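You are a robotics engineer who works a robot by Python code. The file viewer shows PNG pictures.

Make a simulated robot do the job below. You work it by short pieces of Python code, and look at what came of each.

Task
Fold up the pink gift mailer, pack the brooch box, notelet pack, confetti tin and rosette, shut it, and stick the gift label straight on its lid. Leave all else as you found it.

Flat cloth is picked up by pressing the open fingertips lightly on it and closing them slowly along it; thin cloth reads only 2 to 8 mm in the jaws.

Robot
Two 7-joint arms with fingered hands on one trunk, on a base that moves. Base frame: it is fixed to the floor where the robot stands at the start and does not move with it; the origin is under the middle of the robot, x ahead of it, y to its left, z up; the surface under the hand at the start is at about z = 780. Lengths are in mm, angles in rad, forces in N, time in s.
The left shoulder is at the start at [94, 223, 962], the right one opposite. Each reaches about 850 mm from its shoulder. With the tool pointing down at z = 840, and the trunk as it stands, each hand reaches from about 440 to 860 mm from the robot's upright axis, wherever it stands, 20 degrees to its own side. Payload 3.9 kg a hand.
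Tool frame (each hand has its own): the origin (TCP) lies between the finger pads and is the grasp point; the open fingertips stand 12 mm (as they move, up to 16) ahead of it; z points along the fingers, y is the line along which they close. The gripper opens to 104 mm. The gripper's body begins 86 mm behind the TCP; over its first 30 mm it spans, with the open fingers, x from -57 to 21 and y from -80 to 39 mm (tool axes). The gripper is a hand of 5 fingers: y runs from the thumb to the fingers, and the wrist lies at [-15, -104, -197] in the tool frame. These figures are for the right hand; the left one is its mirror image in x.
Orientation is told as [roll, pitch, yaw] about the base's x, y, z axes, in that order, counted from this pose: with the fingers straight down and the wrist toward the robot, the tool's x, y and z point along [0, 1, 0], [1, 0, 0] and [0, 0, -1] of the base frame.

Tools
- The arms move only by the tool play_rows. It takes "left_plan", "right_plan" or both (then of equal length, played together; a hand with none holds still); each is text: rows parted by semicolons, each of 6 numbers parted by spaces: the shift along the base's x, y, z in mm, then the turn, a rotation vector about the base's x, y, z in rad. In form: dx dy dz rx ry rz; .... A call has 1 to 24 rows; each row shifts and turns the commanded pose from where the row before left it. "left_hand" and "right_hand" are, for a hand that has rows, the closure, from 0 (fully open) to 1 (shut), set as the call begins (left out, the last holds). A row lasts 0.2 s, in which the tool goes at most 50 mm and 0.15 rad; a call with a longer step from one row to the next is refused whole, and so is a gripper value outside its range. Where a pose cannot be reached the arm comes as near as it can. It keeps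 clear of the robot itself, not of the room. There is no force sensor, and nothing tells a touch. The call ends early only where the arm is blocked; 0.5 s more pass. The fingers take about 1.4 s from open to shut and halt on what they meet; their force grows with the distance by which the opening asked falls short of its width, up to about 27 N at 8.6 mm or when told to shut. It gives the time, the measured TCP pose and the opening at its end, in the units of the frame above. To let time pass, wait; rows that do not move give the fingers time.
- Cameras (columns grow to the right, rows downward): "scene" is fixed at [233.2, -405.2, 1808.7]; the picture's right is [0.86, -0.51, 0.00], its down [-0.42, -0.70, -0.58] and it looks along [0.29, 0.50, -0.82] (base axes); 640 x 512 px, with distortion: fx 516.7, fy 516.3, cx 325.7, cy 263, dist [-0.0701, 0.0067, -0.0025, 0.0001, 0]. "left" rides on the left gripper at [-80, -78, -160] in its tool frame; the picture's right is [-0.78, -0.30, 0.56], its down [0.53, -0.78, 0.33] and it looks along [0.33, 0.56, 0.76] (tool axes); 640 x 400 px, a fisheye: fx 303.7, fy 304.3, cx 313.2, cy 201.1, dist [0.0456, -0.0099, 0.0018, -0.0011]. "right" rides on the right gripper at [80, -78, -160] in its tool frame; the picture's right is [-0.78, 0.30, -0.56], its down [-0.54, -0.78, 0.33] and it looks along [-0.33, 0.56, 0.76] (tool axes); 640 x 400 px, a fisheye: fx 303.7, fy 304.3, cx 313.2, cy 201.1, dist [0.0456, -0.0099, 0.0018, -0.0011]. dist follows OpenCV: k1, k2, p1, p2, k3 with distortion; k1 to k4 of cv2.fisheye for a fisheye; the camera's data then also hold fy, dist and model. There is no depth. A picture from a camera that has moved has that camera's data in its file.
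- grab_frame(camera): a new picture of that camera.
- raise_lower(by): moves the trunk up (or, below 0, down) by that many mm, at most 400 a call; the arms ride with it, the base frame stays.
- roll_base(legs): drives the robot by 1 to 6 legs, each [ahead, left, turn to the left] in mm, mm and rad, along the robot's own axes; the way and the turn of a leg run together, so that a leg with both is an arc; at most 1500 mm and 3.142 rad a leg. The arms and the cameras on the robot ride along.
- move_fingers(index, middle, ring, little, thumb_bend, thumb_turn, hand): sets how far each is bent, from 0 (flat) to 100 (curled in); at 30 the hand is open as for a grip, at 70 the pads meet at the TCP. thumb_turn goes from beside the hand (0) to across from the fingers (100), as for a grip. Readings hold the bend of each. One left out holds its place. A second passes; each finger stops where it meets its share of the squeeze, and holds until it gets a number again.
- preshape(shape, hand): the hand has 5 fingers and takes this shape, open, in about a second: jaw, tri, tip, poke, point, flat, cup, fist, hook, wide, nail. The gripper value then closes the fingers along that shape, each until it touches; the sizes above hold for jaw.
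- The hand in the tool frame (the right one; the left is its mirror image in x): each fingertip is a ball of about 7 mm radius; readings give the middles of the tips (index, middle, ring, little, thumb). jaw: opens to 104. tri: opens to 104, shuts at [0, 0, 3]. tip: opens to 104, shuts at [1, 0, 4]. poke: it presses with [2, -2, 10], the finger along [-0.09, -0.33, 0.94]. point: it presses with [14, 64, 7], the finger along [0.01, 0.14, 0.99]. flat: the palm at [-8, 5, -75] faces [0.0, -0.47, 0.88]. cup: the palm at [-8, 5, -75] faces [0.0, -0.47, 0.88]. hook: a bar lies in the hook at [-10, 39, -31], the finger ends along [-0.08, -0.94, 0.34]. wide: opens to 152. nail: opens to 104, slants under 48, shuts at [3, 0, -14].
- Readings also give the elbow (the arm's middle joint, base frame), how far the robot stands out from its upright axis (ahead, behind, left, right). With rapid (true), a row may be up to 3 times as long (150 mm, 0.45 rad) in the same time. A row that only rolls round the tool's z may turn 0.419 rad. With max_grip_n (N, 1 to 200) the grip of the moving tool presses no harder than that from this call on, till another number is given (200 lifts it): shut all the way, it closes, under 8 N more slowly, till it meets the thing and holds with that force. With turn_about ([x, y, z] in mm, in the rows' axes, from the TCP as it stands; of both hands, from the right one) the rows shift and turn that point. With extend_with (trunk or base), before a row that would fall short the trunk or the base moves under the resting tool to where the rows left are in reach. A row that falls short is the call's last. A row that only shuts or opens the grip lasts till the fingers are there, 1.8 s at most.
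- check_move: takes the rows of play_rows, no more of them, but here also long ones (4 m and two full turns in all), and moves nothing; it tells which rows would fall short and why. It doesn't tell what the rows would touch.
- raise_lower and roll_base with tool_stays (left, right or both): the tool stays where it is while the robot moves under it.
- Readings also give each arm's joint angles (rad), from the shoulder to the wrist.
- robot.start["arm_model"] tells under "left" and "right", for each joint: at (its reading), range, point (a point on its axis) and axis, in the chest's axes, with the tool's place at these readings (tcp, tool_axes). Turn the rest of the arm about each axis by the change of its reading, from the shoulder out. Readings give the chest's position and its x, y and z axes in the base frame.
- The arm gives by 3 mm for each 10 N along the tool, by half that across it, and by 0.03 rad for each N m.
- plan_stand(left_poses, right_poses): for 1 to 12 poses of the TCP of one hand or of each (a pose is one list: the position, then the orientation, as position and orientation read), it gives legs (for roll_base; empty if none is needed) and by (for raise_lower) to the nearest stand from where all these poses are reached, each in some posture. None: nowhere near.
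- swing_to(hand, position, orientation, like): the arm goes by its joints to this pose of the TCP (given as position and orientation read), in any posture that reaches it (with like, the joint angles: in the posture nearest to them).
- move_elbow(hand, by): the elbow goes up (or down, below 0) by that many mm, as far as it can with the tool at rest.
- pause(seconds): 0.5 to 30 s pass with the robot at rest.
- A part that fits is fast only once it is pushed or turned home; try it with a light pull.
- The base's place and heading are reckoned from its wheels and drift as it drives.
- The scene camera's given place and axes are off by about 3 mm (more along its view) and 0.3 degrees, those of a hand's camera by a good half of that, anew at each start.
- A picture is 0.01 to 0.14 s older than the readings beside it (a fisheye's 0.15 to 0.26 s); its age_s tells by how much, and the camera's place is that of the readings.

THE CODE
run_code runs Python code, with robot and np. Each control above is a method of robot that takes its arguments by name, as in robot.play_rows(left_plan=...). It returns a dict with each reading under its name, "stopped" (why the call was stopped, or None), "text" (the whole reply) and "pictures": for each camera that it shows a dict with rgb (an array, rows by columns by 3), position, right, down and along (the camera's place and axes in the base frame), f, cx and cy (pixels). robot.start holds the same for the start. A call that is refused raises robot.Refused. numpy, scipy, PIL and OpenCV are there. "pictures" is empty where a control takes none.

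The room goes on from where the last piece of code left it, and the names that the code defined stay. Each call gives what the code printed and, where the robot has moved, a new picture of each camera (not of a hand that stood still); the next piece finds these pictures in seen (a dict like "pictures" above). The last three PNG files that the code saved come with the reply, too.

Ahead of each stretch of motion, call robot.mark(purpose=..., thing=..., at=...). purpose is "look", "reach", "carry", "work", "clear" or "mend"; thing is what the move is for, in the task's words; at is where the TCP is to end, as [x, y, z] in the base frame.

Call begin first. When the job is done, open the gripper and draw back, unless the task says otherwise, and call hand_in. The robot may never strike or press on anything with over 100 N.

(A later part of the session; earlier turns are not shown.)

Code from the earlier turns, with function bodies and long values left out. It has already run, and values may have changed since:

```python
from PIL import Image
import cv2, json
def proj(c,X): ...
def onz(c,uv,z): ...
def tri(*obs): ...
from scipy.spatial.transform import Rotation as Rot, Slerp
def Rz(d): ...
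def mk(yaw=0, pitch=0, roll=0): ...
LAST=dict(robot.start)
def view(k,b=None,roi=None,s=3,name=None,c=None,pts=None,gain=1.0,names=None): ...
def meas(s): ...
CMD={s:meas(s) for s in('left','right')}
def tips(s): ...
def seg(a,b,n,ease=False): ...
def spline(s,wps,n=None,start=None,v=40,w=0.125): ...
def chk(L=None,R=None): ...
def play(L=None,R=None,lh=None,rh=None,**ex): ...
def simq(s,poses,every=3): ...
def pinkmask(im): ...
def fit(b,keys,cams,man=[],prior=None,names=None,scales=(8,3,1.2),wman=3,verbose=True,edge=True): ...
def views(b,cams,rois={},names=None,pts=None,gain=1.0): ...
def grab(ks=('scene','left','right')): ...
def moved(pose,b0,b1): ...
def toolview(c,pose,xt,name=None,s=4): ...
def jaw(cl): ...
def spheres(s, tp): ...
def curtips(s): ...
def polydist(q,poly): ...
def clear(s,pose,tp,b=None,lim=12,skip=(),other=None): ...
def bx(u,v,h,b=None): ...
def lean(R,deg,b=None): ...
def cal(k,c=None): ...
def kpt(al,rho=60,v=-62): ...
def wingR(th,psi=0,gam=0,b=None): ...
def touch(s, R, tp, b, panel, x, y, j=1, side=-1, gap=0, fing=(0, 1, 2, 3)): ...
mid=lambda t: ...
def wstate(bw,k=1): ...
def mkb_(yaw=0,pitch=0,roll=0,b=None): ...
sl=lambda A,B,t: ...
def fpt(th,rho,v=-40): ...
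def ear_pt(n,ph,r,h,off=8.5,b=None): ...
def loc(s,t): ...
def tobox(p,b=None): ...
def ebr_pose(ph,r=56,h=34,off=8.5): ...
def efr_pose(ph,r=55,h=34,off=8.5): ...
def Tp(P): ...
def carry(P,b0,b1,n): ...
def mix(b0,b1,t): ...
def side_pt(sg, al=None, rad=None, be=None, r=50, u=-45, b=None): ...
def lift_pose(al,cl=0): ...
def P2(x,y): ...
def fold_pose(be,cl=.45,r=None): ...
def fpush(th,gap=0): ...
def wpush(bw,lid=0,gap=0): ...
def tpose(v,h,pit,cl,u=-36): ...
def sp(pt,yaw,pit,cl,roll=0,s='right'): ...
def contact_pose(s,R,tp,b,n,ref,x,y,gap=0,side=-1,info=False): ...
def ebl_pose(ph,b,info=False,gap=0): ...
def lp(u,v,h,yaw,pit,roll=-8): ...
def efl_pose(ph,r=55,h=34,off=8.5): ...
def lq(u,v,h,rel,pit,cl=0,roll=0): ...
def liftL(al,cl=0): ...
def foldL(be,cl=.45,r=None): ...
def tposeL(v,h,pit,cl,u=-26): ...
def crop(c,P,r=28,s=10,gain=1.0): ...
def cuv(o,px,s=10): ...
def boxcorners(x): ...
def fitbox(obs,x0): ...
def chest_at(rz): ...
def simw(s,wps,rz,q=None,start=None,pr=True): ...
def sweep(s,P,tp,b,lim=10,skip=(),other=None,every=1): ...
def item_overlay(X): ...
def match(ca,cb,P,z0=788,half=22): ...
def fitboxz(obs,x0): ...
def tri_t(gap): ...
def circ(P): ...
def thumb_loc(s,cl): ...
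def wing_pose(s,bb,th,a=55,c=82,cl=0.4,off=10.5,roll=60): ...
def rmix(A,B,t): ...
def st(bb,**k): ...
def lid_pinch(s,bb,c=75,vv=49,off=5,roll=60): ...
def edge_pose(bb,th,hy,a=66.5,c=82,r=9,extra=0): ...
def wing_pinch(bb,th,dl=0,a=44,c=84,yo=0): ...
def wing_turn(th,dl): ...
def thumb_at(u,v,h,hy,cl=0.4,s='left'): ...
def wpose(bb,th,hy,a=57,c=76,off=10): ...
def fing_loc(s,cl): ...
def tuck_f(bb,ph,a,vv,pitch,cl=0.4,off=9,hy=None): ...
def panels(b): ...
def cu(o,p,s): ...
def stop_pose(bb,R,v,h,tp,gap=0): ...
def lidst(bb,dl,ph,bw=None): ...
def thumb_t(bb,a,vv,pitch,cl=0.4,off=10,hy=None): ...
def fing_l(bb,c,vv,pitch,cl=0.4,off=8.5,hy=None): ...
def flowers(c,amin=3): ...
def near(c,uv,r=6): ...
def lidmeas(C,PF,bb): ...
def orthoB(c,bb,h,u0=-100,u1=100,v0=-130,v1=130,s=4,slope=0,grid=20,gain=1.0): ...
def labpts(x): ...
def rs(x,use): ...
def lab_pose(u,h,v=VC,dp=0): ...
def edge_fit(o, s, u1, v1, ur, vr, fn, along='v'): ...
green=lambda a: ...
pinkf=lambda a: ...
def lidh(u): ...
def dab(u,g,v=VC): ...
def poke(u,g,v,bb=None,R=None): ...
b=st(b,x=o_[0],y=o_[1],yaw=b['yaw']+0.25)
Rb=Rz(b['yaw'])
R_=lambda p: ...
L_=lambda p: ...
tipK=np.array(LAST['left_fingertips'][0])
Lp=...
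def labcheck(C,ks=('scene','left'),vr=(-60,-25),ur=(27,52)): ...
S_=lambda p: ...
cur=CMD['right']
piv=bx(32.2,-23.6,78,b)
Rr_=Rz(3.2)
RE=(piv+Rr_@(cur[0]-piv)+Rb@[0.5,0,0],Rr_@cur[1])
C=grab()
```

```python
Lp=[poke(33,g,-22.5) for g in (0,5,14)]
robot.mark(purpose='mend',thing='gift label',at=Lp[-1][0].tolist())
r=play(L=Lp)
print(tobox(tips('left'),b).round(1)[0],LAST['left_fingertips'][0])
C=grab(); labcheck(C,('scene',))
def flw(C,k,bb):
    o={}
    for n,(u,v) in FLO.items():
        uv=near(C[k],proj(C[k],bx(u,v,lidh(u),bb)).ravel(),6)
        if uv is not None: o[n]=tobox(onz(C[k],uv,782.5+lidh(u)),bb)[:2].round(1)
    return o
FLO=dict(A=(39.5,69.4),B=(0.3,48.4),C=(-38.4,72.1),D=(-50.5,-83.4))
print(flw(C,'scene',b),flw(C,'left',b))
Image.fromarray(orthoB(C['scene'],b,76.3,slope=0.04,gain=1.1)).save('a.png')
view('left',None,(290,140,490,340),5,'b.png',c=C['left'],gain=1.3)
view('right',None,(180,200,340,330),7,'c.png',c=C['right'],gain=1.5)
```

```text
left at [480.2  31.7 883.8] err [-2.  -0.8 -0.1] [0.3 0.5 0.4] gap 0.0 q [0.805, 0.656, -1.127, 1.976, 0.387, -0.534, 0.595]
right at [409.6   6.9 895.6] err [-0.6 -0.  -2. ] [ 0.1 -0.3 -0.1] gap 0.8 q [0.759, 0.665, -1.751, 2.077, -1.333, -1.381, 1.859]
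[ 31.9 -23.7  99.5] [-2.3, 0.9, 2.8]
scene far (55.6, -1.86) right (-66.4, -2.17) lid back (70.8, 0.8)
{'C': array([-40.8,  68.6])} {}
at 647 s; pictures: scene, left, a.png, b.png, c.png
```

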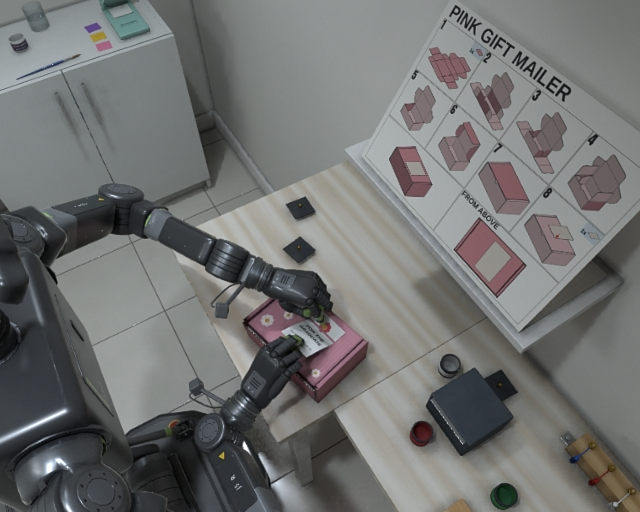

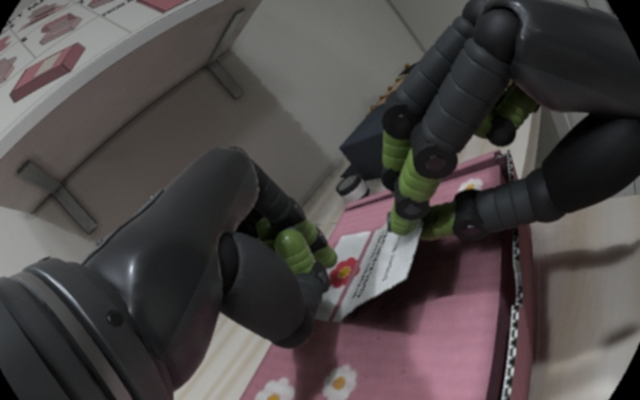

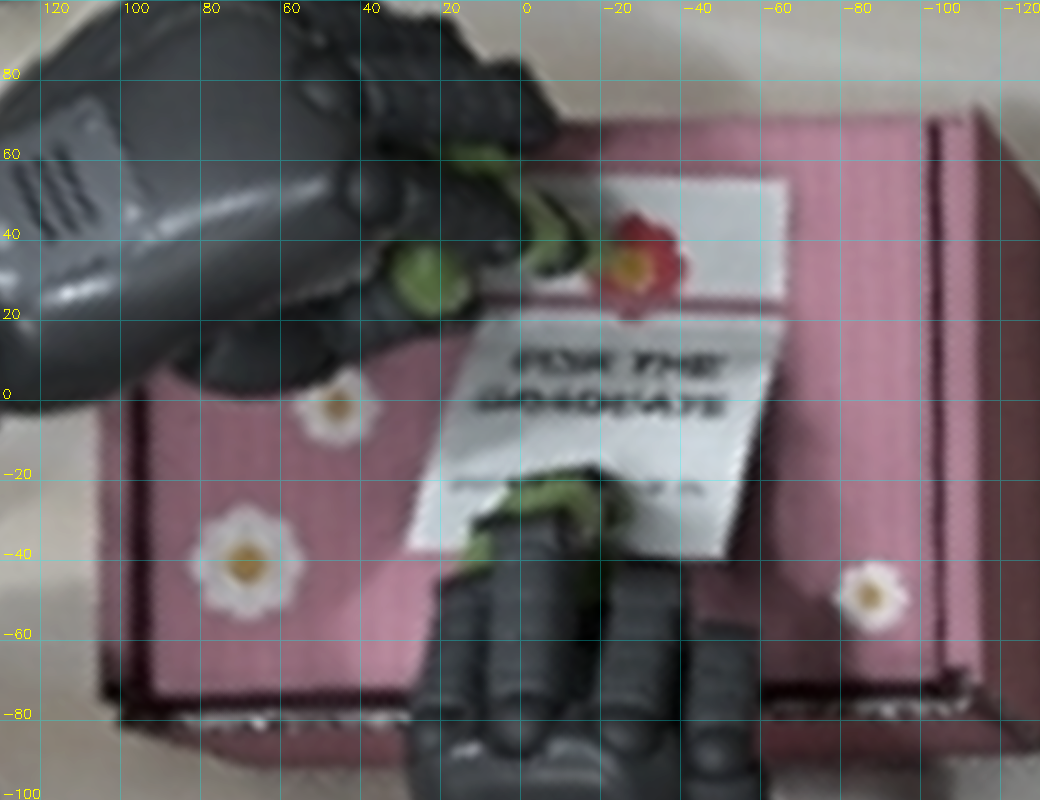

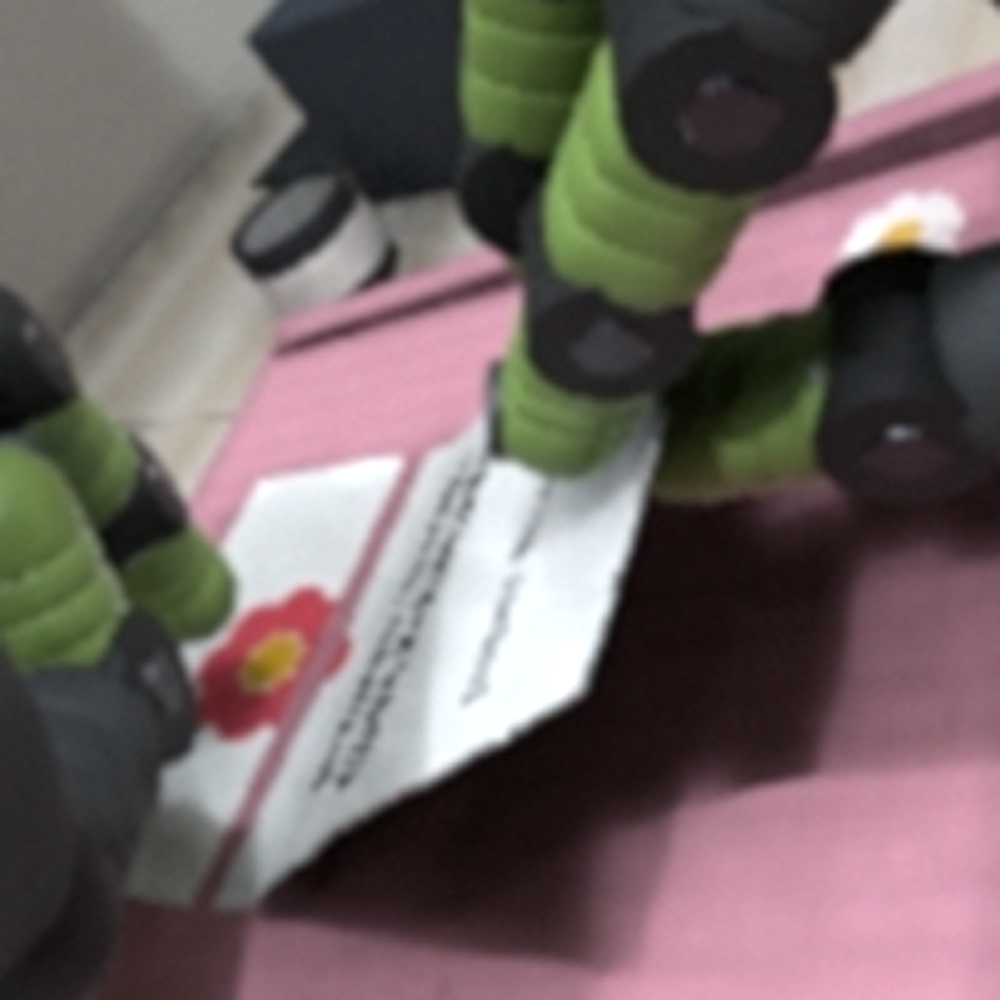

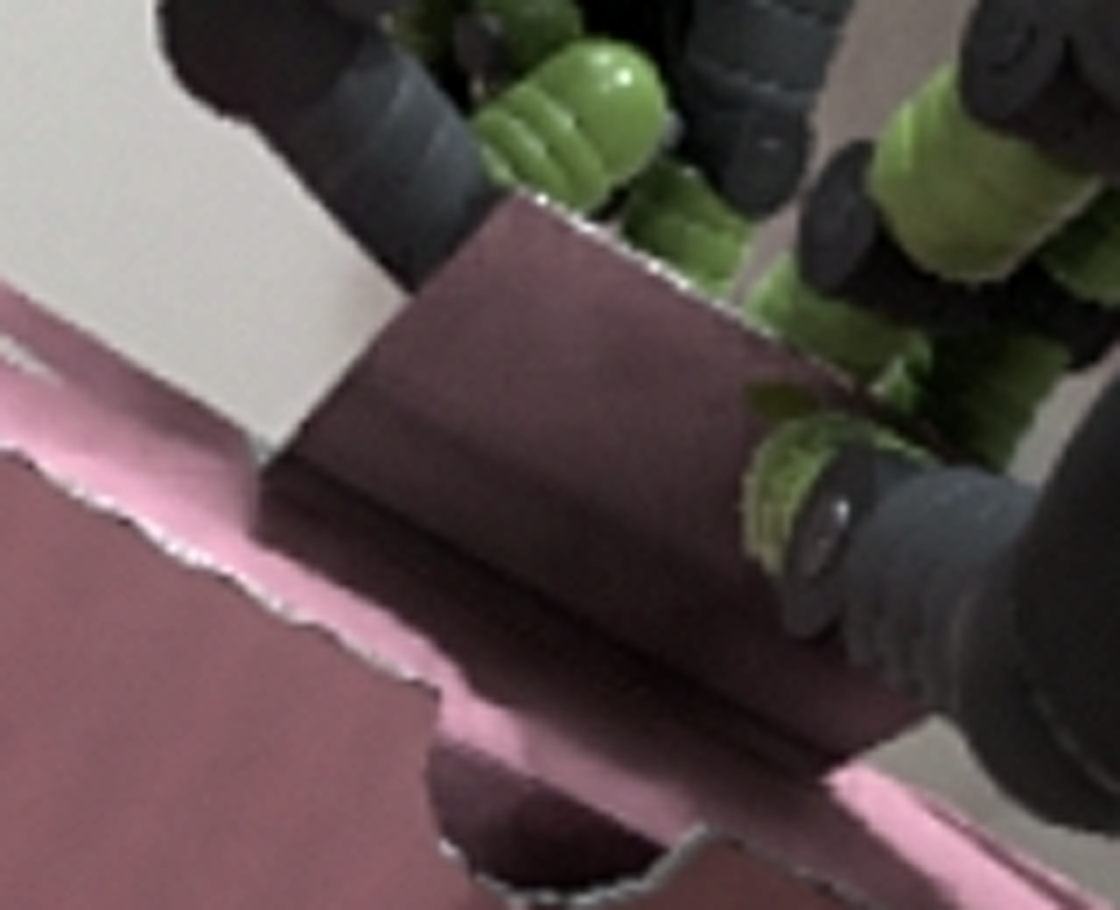

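```python
def flowers(c,amin=3):
    im=c['rgb'].astype(float); R_,G_,B_=im[...,0],im[...,1],im[...,2]
    m=((G_-B_>0.16*R_)&(R_>G_+4)&(R_>60)).astype(np.uint8)
    n,lab,stt,cen=cv2.connectedComponentsWithStats(m)
    return [(cen[i],stt[i,4]) for i in range(1,n) if stt[i,4]>=amin]
def flw2(c,bb,rad=7):
    o=orthoB(c,bb,76.3,slope=0.04,grid=0,s=4).astype(float); out={}
    Y=np.clip((o[...,1]-o[...,2])/(o[...,0]+1)-0.04,0,None)*(o[...,0]>o[...,1])
    for n,(u,v) in FLO.items():
        r,c_=int((100-u)*4),int((130-v)*4); k=rad*4+8; W_=Y[r-k:r+k,c_-k:c_+k]
        if W_.max()<0.08: continue
        W_=np.clip(W_-0.4*W_.max(),0,None); ii,jj=np.mgrid[r-k:r+k,c_-k:c_+k]
        out[n]=np.array([100-(W_*ii).sum()/W_.sum()/4,130-(W_*jj).sum()/W_.sum()/4])
    return out
def rebox(bb,F,names=None):
    ks=[k for k in F if names is None or k in names]; A=np.array([FLO[k] for k in ks]); B=np.array([F[k] for k in ks])
    a,c_=A-A.mean(0),B-B.mean(0); th=np.degrees(np.arctan2((a[:,0]*c_[:,1]-a[:,1]*c_[:,0]).sum(),(a*c_).sum()))
    t=B.mean(0)-Rz(th)[:2,:2]@A.mean(0); o=bx(t[0],t[1],0,bb); print('box shift',t.round(1),'turn %.2f'%th,'res',np.abs(a@Rz(th)[:2,:2].T-c_).max().round(2))
    return st(bb,x=o[0],y=o[1],yaw=bb['yaw']+th)
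F=flw2(C['scene'],b); print(F)
b=rebox(b,F,'BCD'); Rb=Rz(b['yaw']); YL=b['yaw']
labcheck(C,('scene',))
print(tobox(meas('right')[0],b),tobox(tips('left')[0],b))
tipK=np.array([-2.3,0.9,2.8])
for yw,pt in [(-62,35),(-75,30),(-80,28)]:
    R=mk(b['yaw']+yw,pt,0); P=poke(40,-3,-23,R=R); S,nm=spheres('left',curtips('left')); Wd=tobox(S[:,:3]@R.T+P[0],b)
    print(yw,pt,[(Wd[i].round(0).tolist(),S[i,3]) for i,k in enumerate(nm) if k in('t','tT')][5:],clear('left',P,curtips('left'),b,lim=25,other=(meas('right'),curtips('right'))))
    simw('left',[poke(25,14,28,R=R),poke(25,-3,28,R=R),P],170)
```

```text
{'B': array([-1.255, 45.656]), 'C': array([-40.838,  68.451]), 'D': array([-49.008, -87.573])}
box shift [-0.5 -2.8] turn 1.42 res 0.18
scene far (55.1, -3.28) right (-64.6, -3.51) lid back (69.8, -0.77)
[-41.681 -24.333 113.1  ] [ 31.932 -21.752  99.505]
-62 35 [([7.0, 34.0, 96.0], np.float64(10.0)), ([10.0, 27.0, 97.0], np.float64(10.0)), ([14.0, 19.0, 100.0], np.float64(9.5)), ([19.0, 10.0, 106.0], np.float64(9.0)), ([24.0, 0.0, 115.0], np.float64(8.0))] bw:iT 25; lid:iT -5,i 1,t 8
[461.  78. 883.] [ 0.73  0.81 -1.09  2.07  0.38 -0.47  0.62] err 0.0 elb [180. 493. 973.] sw 356
[461.  78. 866.] [ 0.69  0.8  -1.09  2.04  0.35 -0.43  0.61] err 0.0 elb [175. 490. 966.] sw 365
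[488.  33. 866.] [ 0.76  0.64 -1.12  1.92  0.34 -0.49  0.59] err 0.0 elb [209. 448. 951.] sw 395
-75 30 [([21.0, 38.0, 102.0], np.float64(10.0)), ([22.0, 31.0, 102.0], np.float64(10.0)), ([25.0, 23.0, 104.0], np.float64(9.5)), ([27.0, 12.0, 109.0], np.float64(9.0)), ([31.0, 0.0, 118.0], np.float64(8.0))] bw:iT 25; lid:iT -5,i 1,t 12
[461.  78. 883.] [ 1.21  0.87 -1.56  1.95  0.96 -0.23  0.27] err 0.0 elb [ 231.  506. 1063.] sw 387
[461.  78. 866.] [ 1.18  0.86 -1.56  1.92  0.93 -0.2   0.26] err 0.0 elb [ 230.  503. 1054.] sw 394
[489.  32. 867.] [ 1.17  0.7  -1.52  1.8   0.91 -0.26  0.29] err 0.0 elb [ 261.  464. 1039.] sw 423
-80 28 [([26.0, 39.0, 104.0], np.float64(10.0)), ([27.0, 32.0, 104.0], np.float64(10.0)), ([29.0, 23.0, 106.0], np.float64(9.5)), ([31.0, 12.0, 111.0], np.float64(9.0)), ([33.0, -0.0, 118.0], np.float64(8.0))] bw:iT 25; lid:iT -5,i 1,t 14
[462.  78. 883.] [ 1.59  0.8  -2.01  1.9   1.35 -0.01  0.04] err 0.0 elb [ 264.  491. 1137.] sw 400
[462.  78. 866.] [ 1.54  0.79 -2.    1.87  1.34  0.01  0.02] err 0.0 elb [ 265.  489. 1126.] sw 407
[489.  32. 867.] [ 1.44  0.66 -1.84  1.74  1.32 -0.09  0.03] err 0.1 elb [ 288.  454. 1099.] sw 436
at 647 s; pictures: none, as the robot has not moved
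```

```python
RK=mk(b['yaw']-66,30,0)
Lp=spline('left',[(poke(31,18,5)[0],rmix(CMD['left'][1],RK,0.6)),poke(26,10,28)],v=20)+[poke(25,3,29),poke(25,-1,29),poke(25,-3,29)]
sweep('left',Lp,curtips('left'),None,lim=15,other=([meas('right')],curtips('right')))
robot.mark(purpose='mend',thing='lid of the mailer',at=Lp[-1][0].tolist())
r=play(L=Lp)
cur=CMD['right']; RLAY=cur
Rp=[(cur[0]+Rb@d,cur[1]) for d in ([5,0,7],[10,0,13],[9,0,17],[8,0,20.5],[7,0,24])]
robot.mark(purpose='mend',thing='gift label',at=Rp[-1][0].tolist())
r=play(R=Rp)
print(LAST['right_fingertips'],LAST['left_fingertips'][0])
C=grab(); F=flw2(C['scene'],b); print(F)
Image.fromarray(orthoB(C['scene'],b,76.3,slope=0.04,gain=1.1)).save('a.png')
view('left',None,(290,100,560,340),4,'b.png',c=C['left'],gain=1.3)
view('right',None,(100,150,380,380),4,'c.png',c=C['right'],gain=1.5)
```

```text
left at [458.9  78.  866.7] err [-1.7 -0.8  0.6] [-0.1  0.3  0.4] gap 0.0 q [0.862, 0.824, -1.215, 2.028, 0.56, -0.463, 0.513]
right at [409.7   7.  895.8] err [-0.5  0.1 -1.8] [ 0.1 -0.3 -0.1] gap 0.8 q [0.759, 0.665, -1.751, 2.075, -1.333, -1.381, 1.859]
left at [458.4  78.2 866.4] err [-2.2 -0.6  0.3] [-0.1  0.3  0.4] gap 0.0 q [0.862, 0.824, -1.215, 2.028, 0.56, -0.463, 0.513]
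right at [417.5   8.8 921.1] err [ 0.6  0.  -0.5] [ 0.1 -0.4 -0.1] gap 0.9 q [0.803, 0.675, -1.728, 2.135, -1.271, -1.367, 1.81]
[[7.7, 2.3, 3.1], [-9.5, 3.0, 2.5], [-24.5, -3.7, -66.6], [-37.3, -5.7, -70.4], [-0.1, -8.4, 2.1]] [-2.0, 1.3, 3.3]
{'B': array([ 0.395, 48.253]), 'C': array([-38.449,  71.7  ]), 'D': array([-50.258, -83.756])}
at 651 s; pictures: scene, right, left, a.png, b.png, c.png
```

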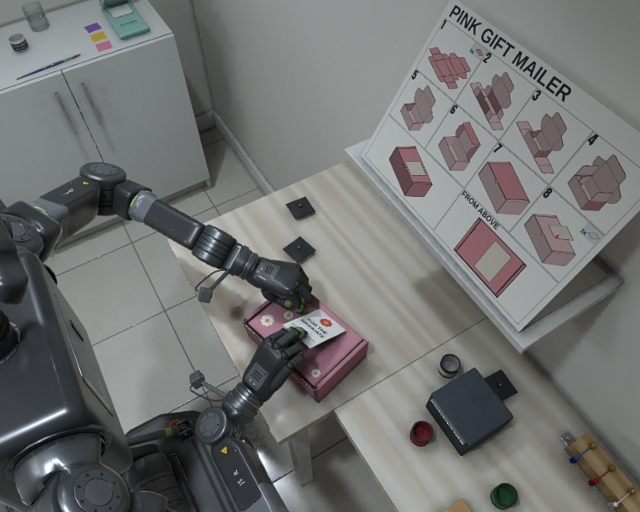

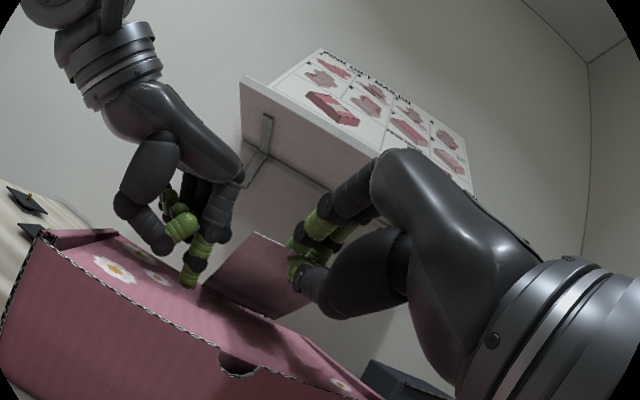

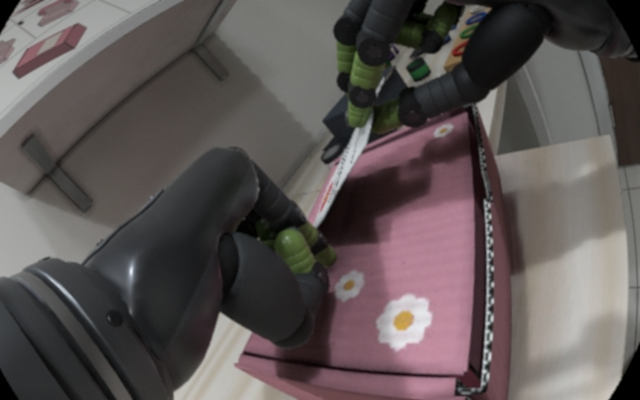

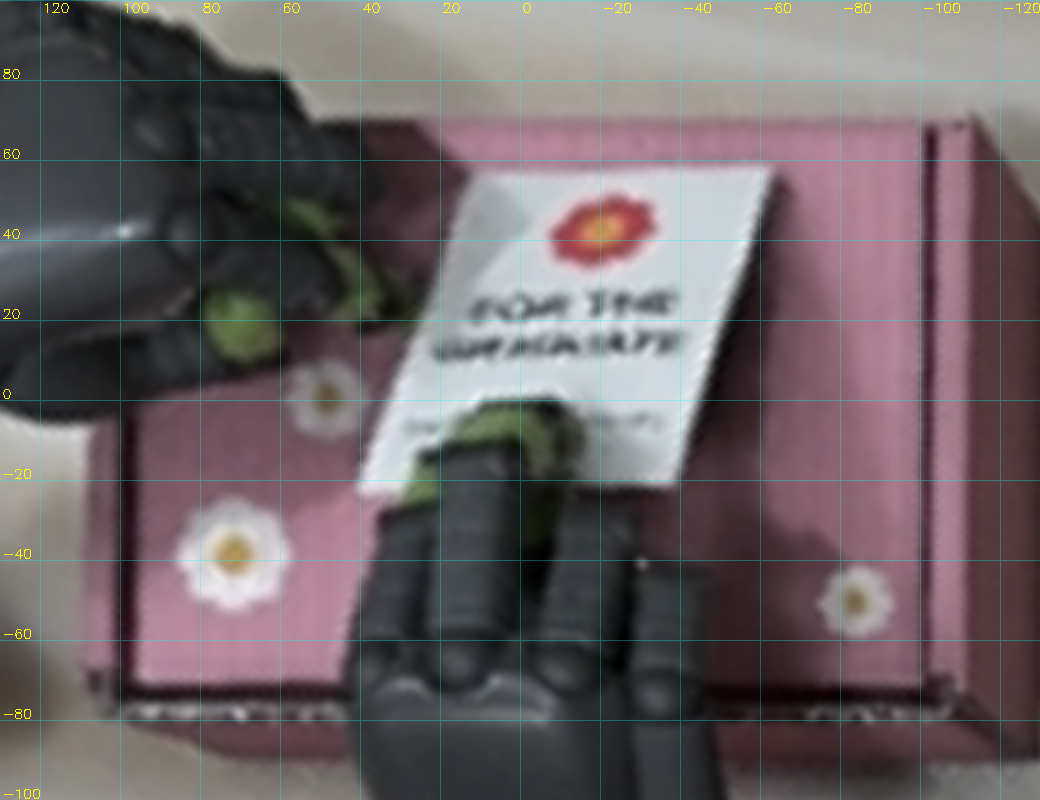

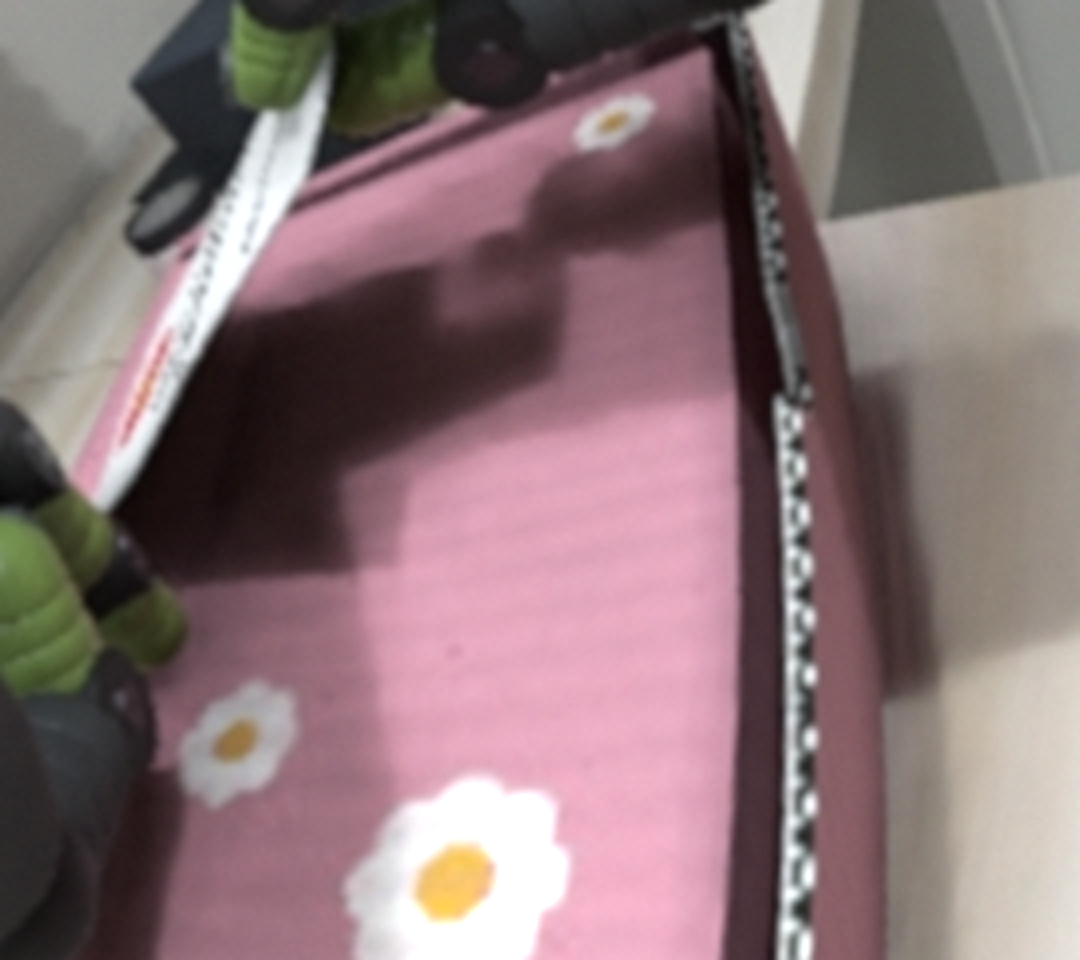

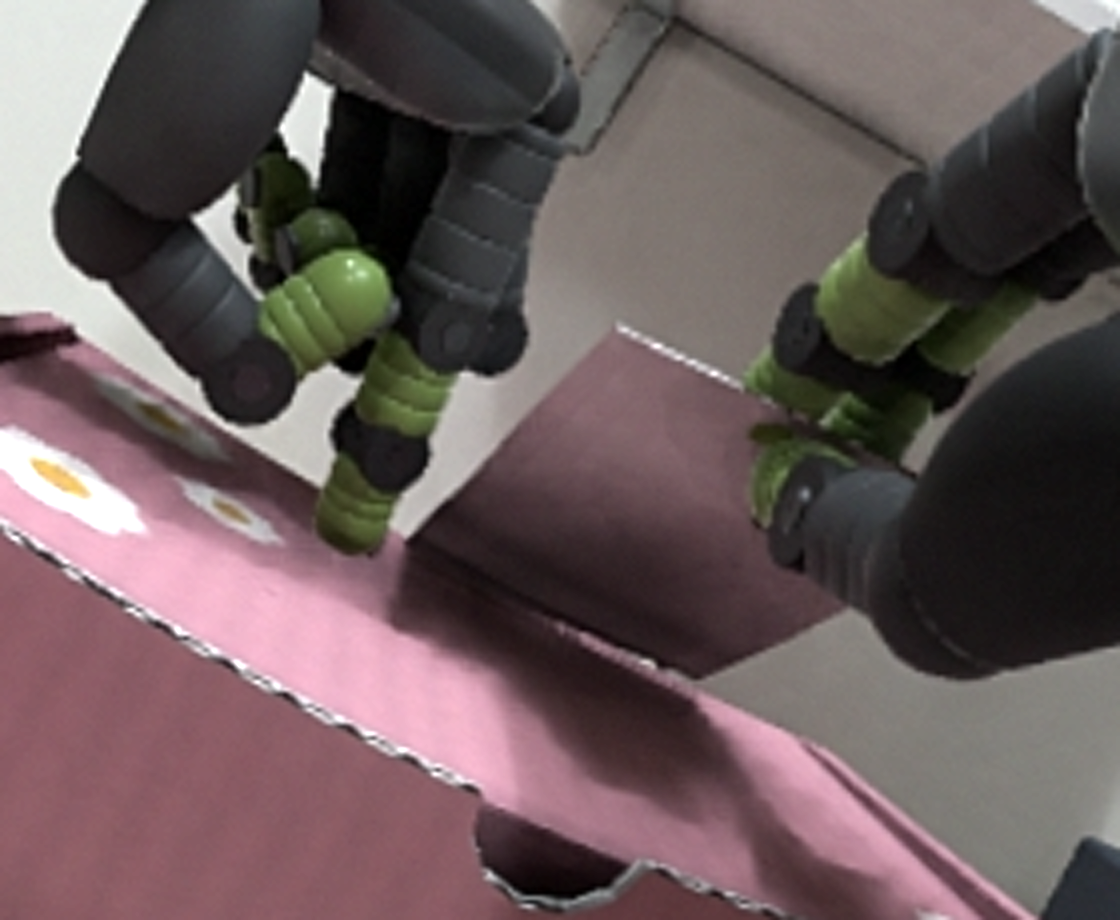

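```python
C=grab()
for k in C: Image.fromarray(C[k]['rgb']).resize((C[k]['rgb'].shape[1]*2,C[k]['rgb'].shape[0]*2),Image.BICUBIC).save(k+'_now.png')
```

```text
at 651 s; pictures: scene_now.png, left_now.png, right_now.png
```

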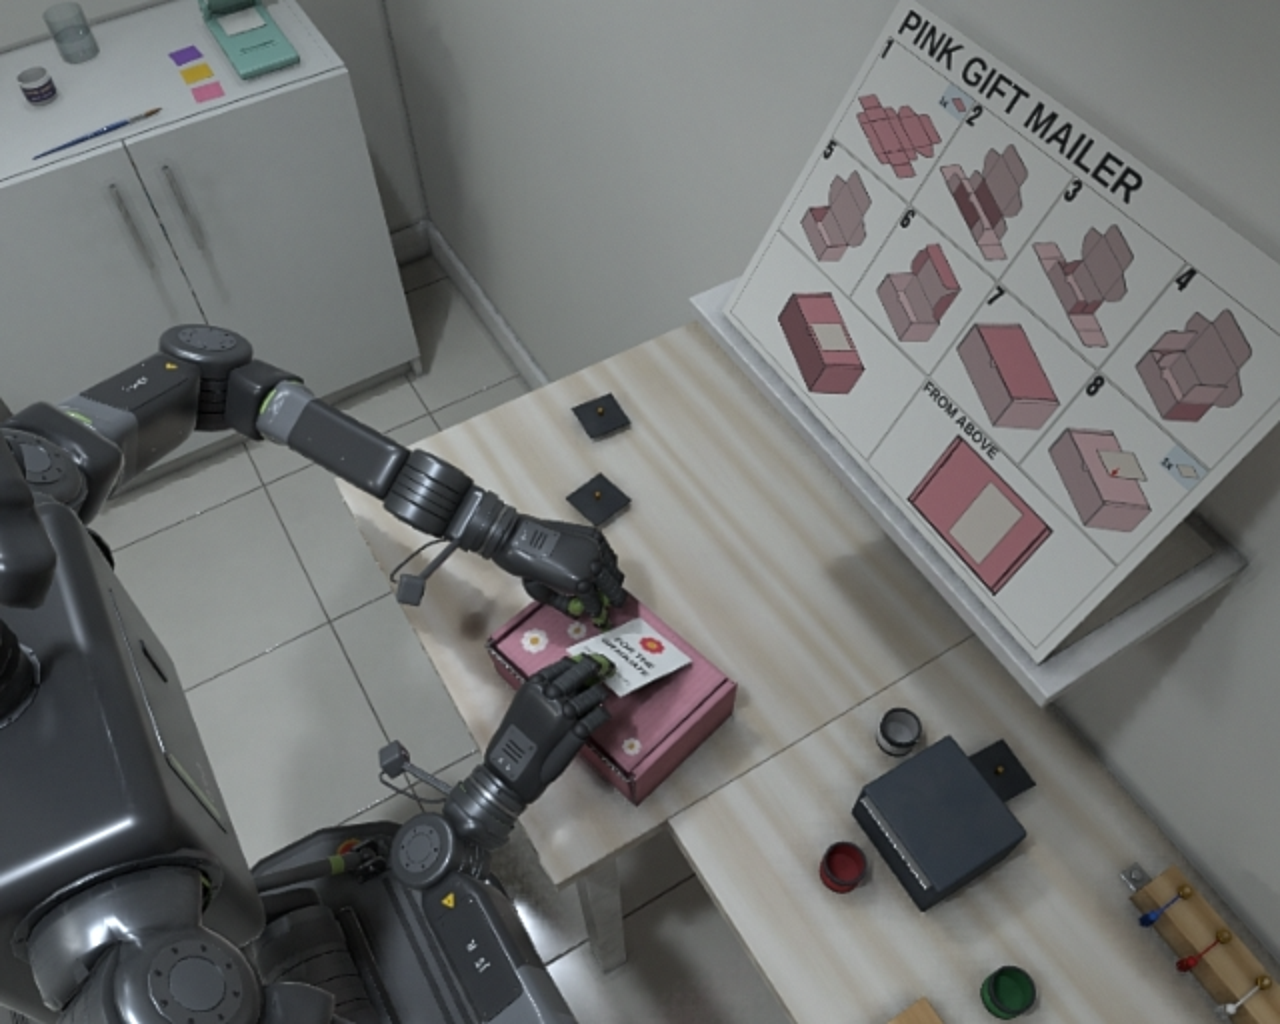

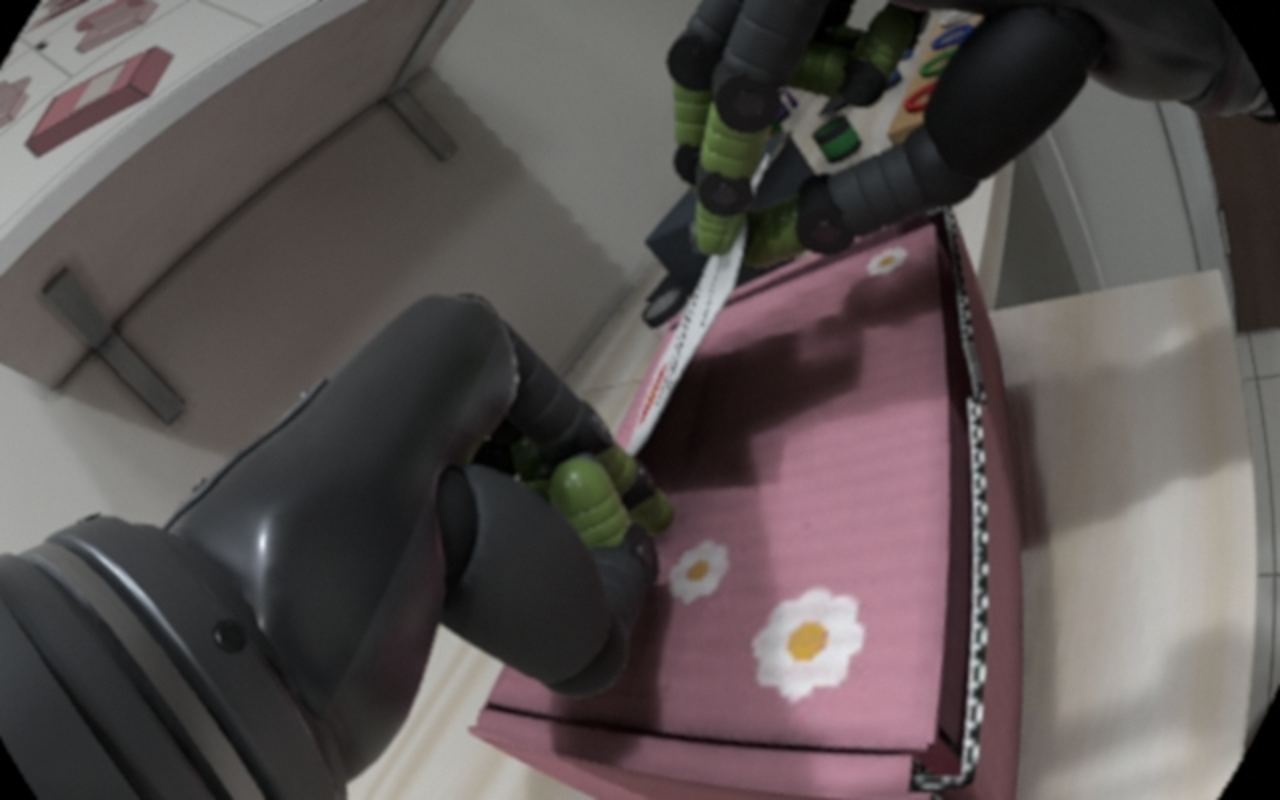

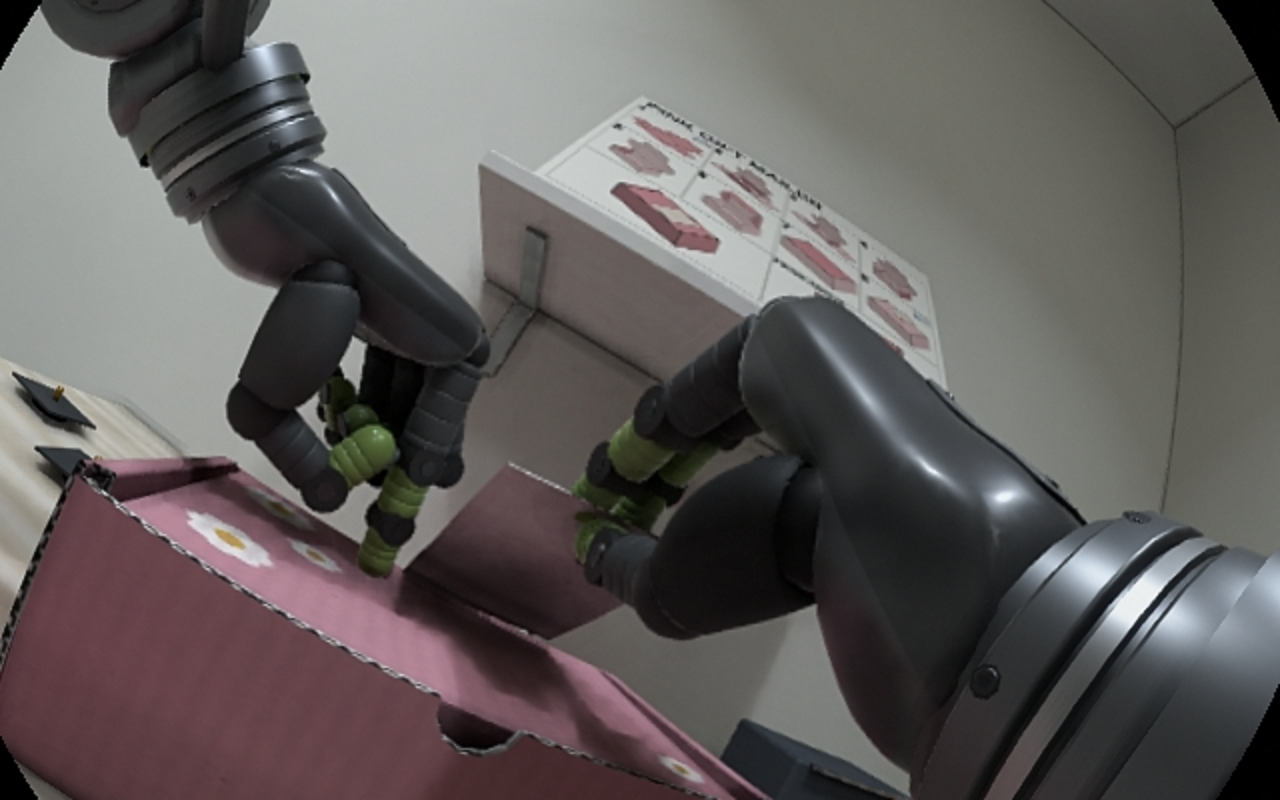

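```python
view('scene',None,(265,290,365,370),12,'a.png',c=C['scene'])
view('right',None,(180,210,330,340),7,'b.png',c=C['right'],gain=1.8)
view('left',None,(290,50,420,250),5,'c.png',c=C['left'],gain=1.5)
print(tobox(meas('right')[0],b), tobox(RLAY[0],b), tobox(CMD['right'][0],b))
```

```text
[-33.558 -24.541 138.6  ] [-41.132 -24.43  115.119] [-34.132 -24.43  139.119]
at 651 s; pictures: a.png, b.png, c.png
```

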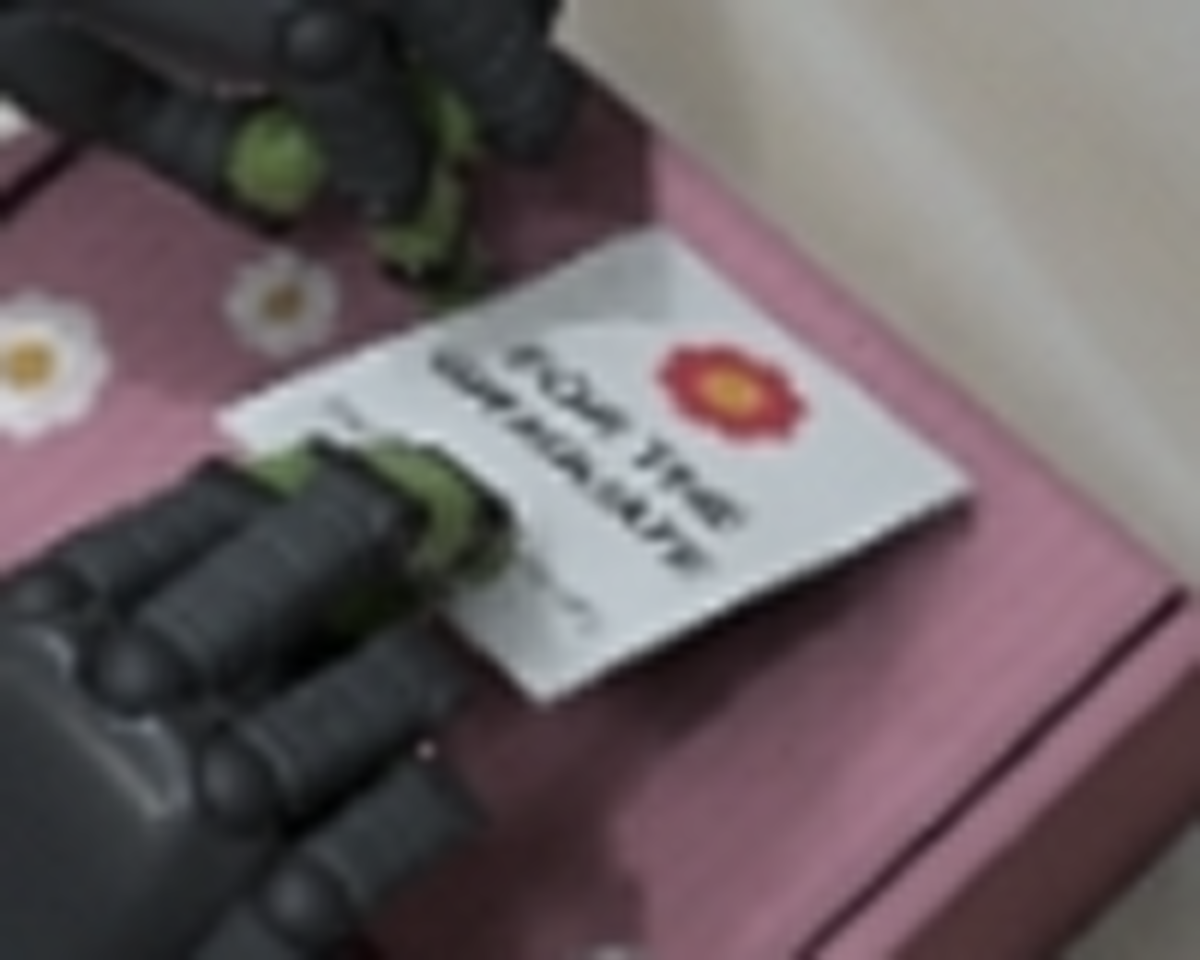

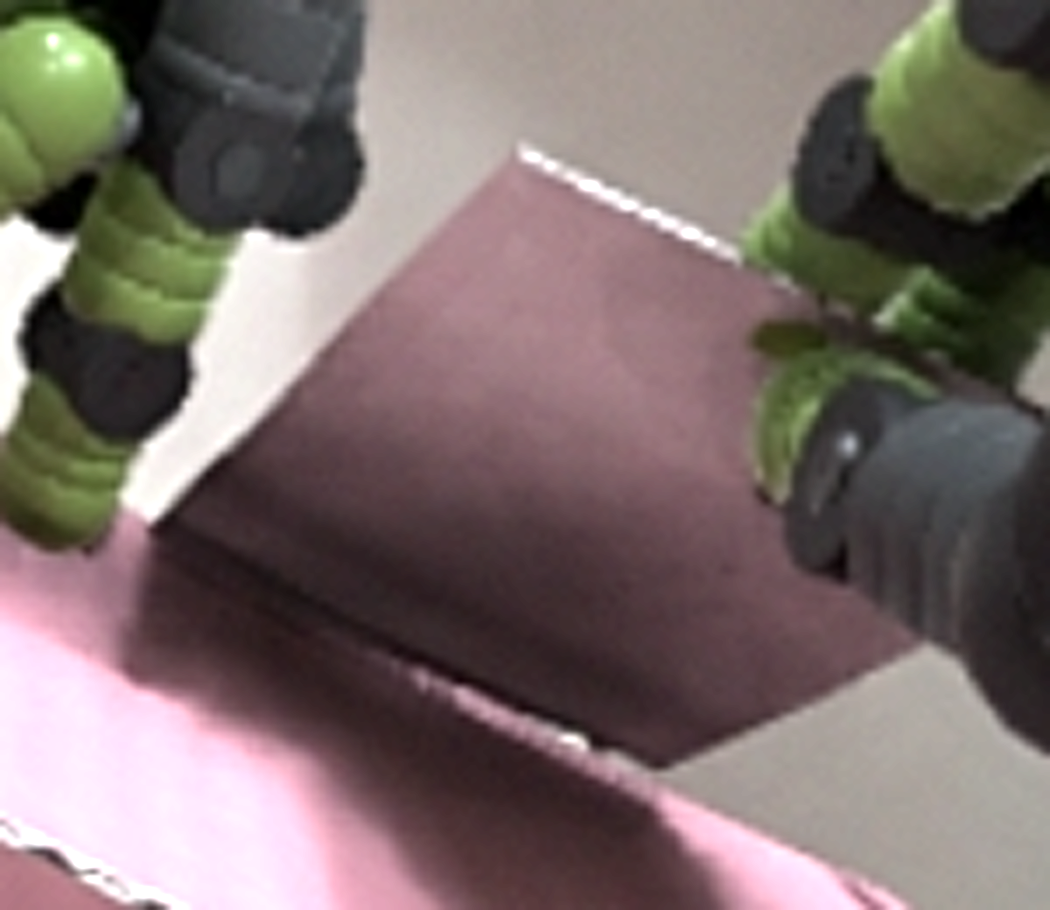

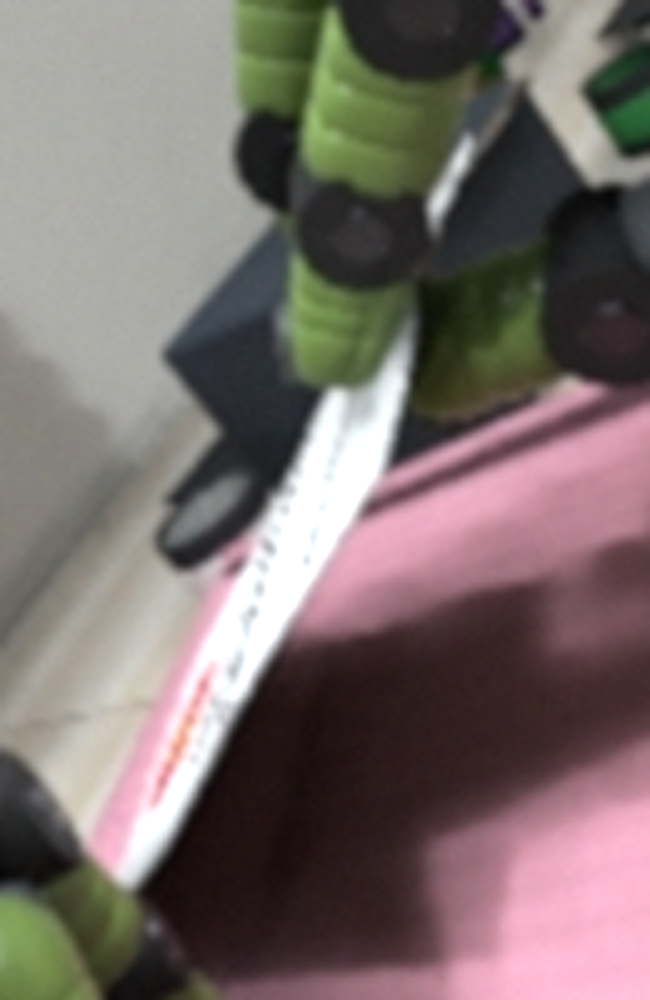

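```python
S=lambda p:(C['scene'],cu((265,290),p,12)); Rr=lambda p:(C['right'],cu((180,210),p,7))
P={}
for n,(a,c_) in dict(fl=((655,223),(152,527)),fr=((977,490),(665,770)),nl=((213,412),(518,145))).items():
    X,e=tri(S(a),Rr(c_)); P[n]=tobox(X,b); print(n,P[n].round(1),e,'above lid',(P[n][2]-lidh(P[n][0])).round(1))
for h in (138,140,142,144,146,148): print(h,tobox(onz(C['scene'],cu((265,290),(543,705),12),b['z']+h),b).round(1))
print(np.linalg.norm(P['fl']-P['fr']),np.linalg.norm(P['fl']-P['nl']))
F=flw2(C['scene'],b); print(F,FLO)
Image.fromarray(orthoB(C['scene'],b,76.3,slope=0.04,gain=1.4)).save('a.png')
```

```text
fl [56.6 12.1 78.7] [0.1, 0.1] above lid 0.4
fr [ 57.  -64.9  81.5] [0.3, 0.3] above lid 3.1
nl [-41.2  15.1 134.8] [0.2, 0.2] above lid 60.2
138 [-41.1 -61.1 138. ]
140 [-41.8 -61.8 140. ]
142 [-42.4 -62.6 142. ]
144 [-43.  -63.3 144. ]
146 [-43.7 -64.  146. ]
148 [-44.3 -64.7 148. ]
76.98038067182395 112.7454350273132
{'B': array([ 0.333, 48.113]), 'C': array([-38.562,  71.7  ]), 'D': array([-50.365, -83.724])} {'A': (39.5, 69.4), 'B': (0.3, 48.4), 'C': (-38.4, 72.1), 'D': (-50.5, -83.4)}
at 651 s; pictures: a.png
```

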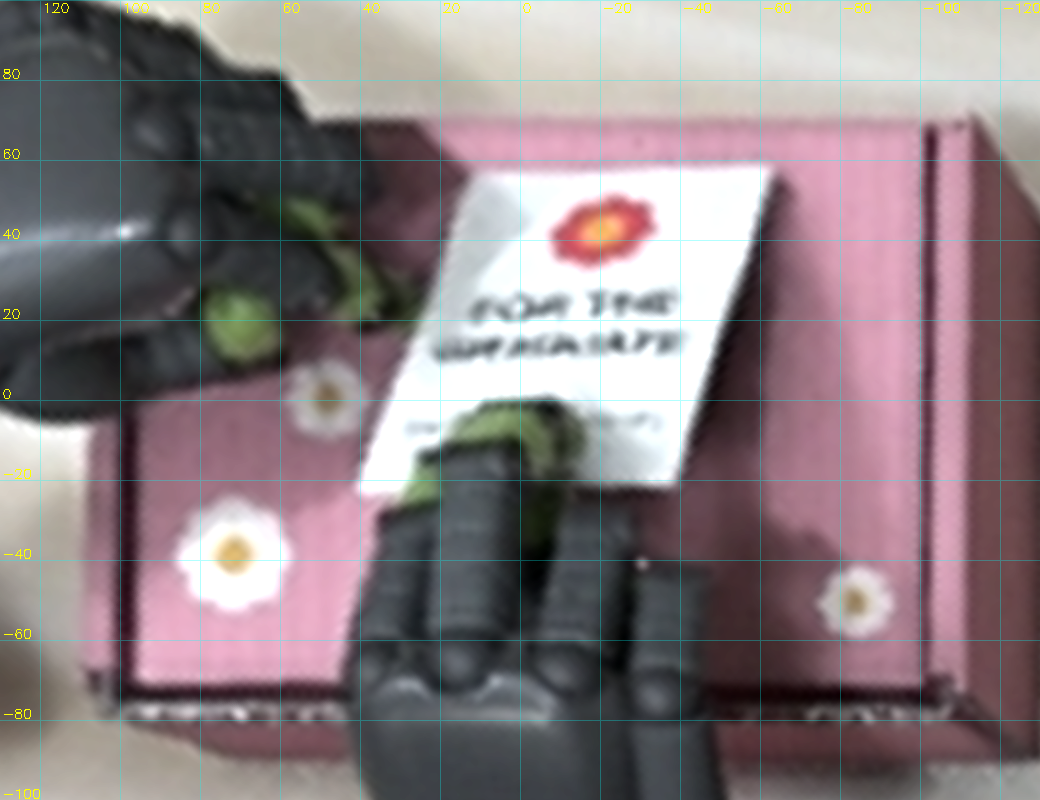

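```python
ua=Rz(b['yaw'])@np.array([1.,0,0])
RL2=Rot.from_rotvec(ua*np.radians(2.2)).as_matrix()@RLAY[1]
Rp=spline('right',[(bx(-40.5,-24.4,127.5,b),rmix(RLAY[1],RL2,0.7) if False else RL2),(bx(-45,-24.4,115,b),RL2)],n=5)
Lp=[CMD['left']]*2+spline('left',[poke(27,14,27),poke(38,22,5),poke(42,16,-23)],n=7)
Rp=Rp+[Rp[-1]]*(len(Lp)-len(Rp))
chk(Lp,Rp)
sweep('left',Lp,curtips('left'),None,lim=12,other=(Rp,curtips('right')))
robot.mark(purpose='mend',thing='gift label',at=list(map(float,Rp[-1][0])))
play(Lp,Rp)
C=grab()
print(tobox(meas('right')[0],b),tobox(tips('left')[0],b))
view('scene',None,(265,290,365,370),12,'a.png',c=C['scene'])
view('right',None,(180,210,330,340),7,'b.png',c=C['right'],gain=1.8)
Image.fromarray(orthoB(C['scene'],b,76.3,slope=0.04,gain=1.4)).save('c.png')
```

```text
every row is in reach
left fingertips at the last pose, as now bent (base frame): [[489.0, 28.0, 883.0], [480.0, 57.0, 924.0], [487.0, 73.0, 930.0], [494.0, 84.0, 934.0], [470.0, 45.0, 919.0]]
right fingertips at the last pose, as now bent (base frame): [[408.0, 15.0, 898.0], [413.0, -2.0, 899.0], [353.0, -37.0, 914.0], [352.0, -50.0, 914.0], [406.0, 6.0, 888.0]]
left at [488.7  30.3 884.3] err [-1.8 -2.7 -1.5] [0.1 0.4 0.3] gap 0.0 q [0.963, 0.668, -1.243, 1.925, 0.576, -0.539, 0.534]
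right at [406.7   4.8 897.5] err [ 0.3 -1.2  0. ] [ 0.2 -0.4 -0.1] gap 0.9 q [0.761, 0.665, -1.759, 2.08, -1.335, -1.4, 1.894]
[-45.025 -25.612 115.   ] [ 38.761 -25.027  99.941]
at 654 s; pictures: scene, right, left, a.png, b.png, c.png
```

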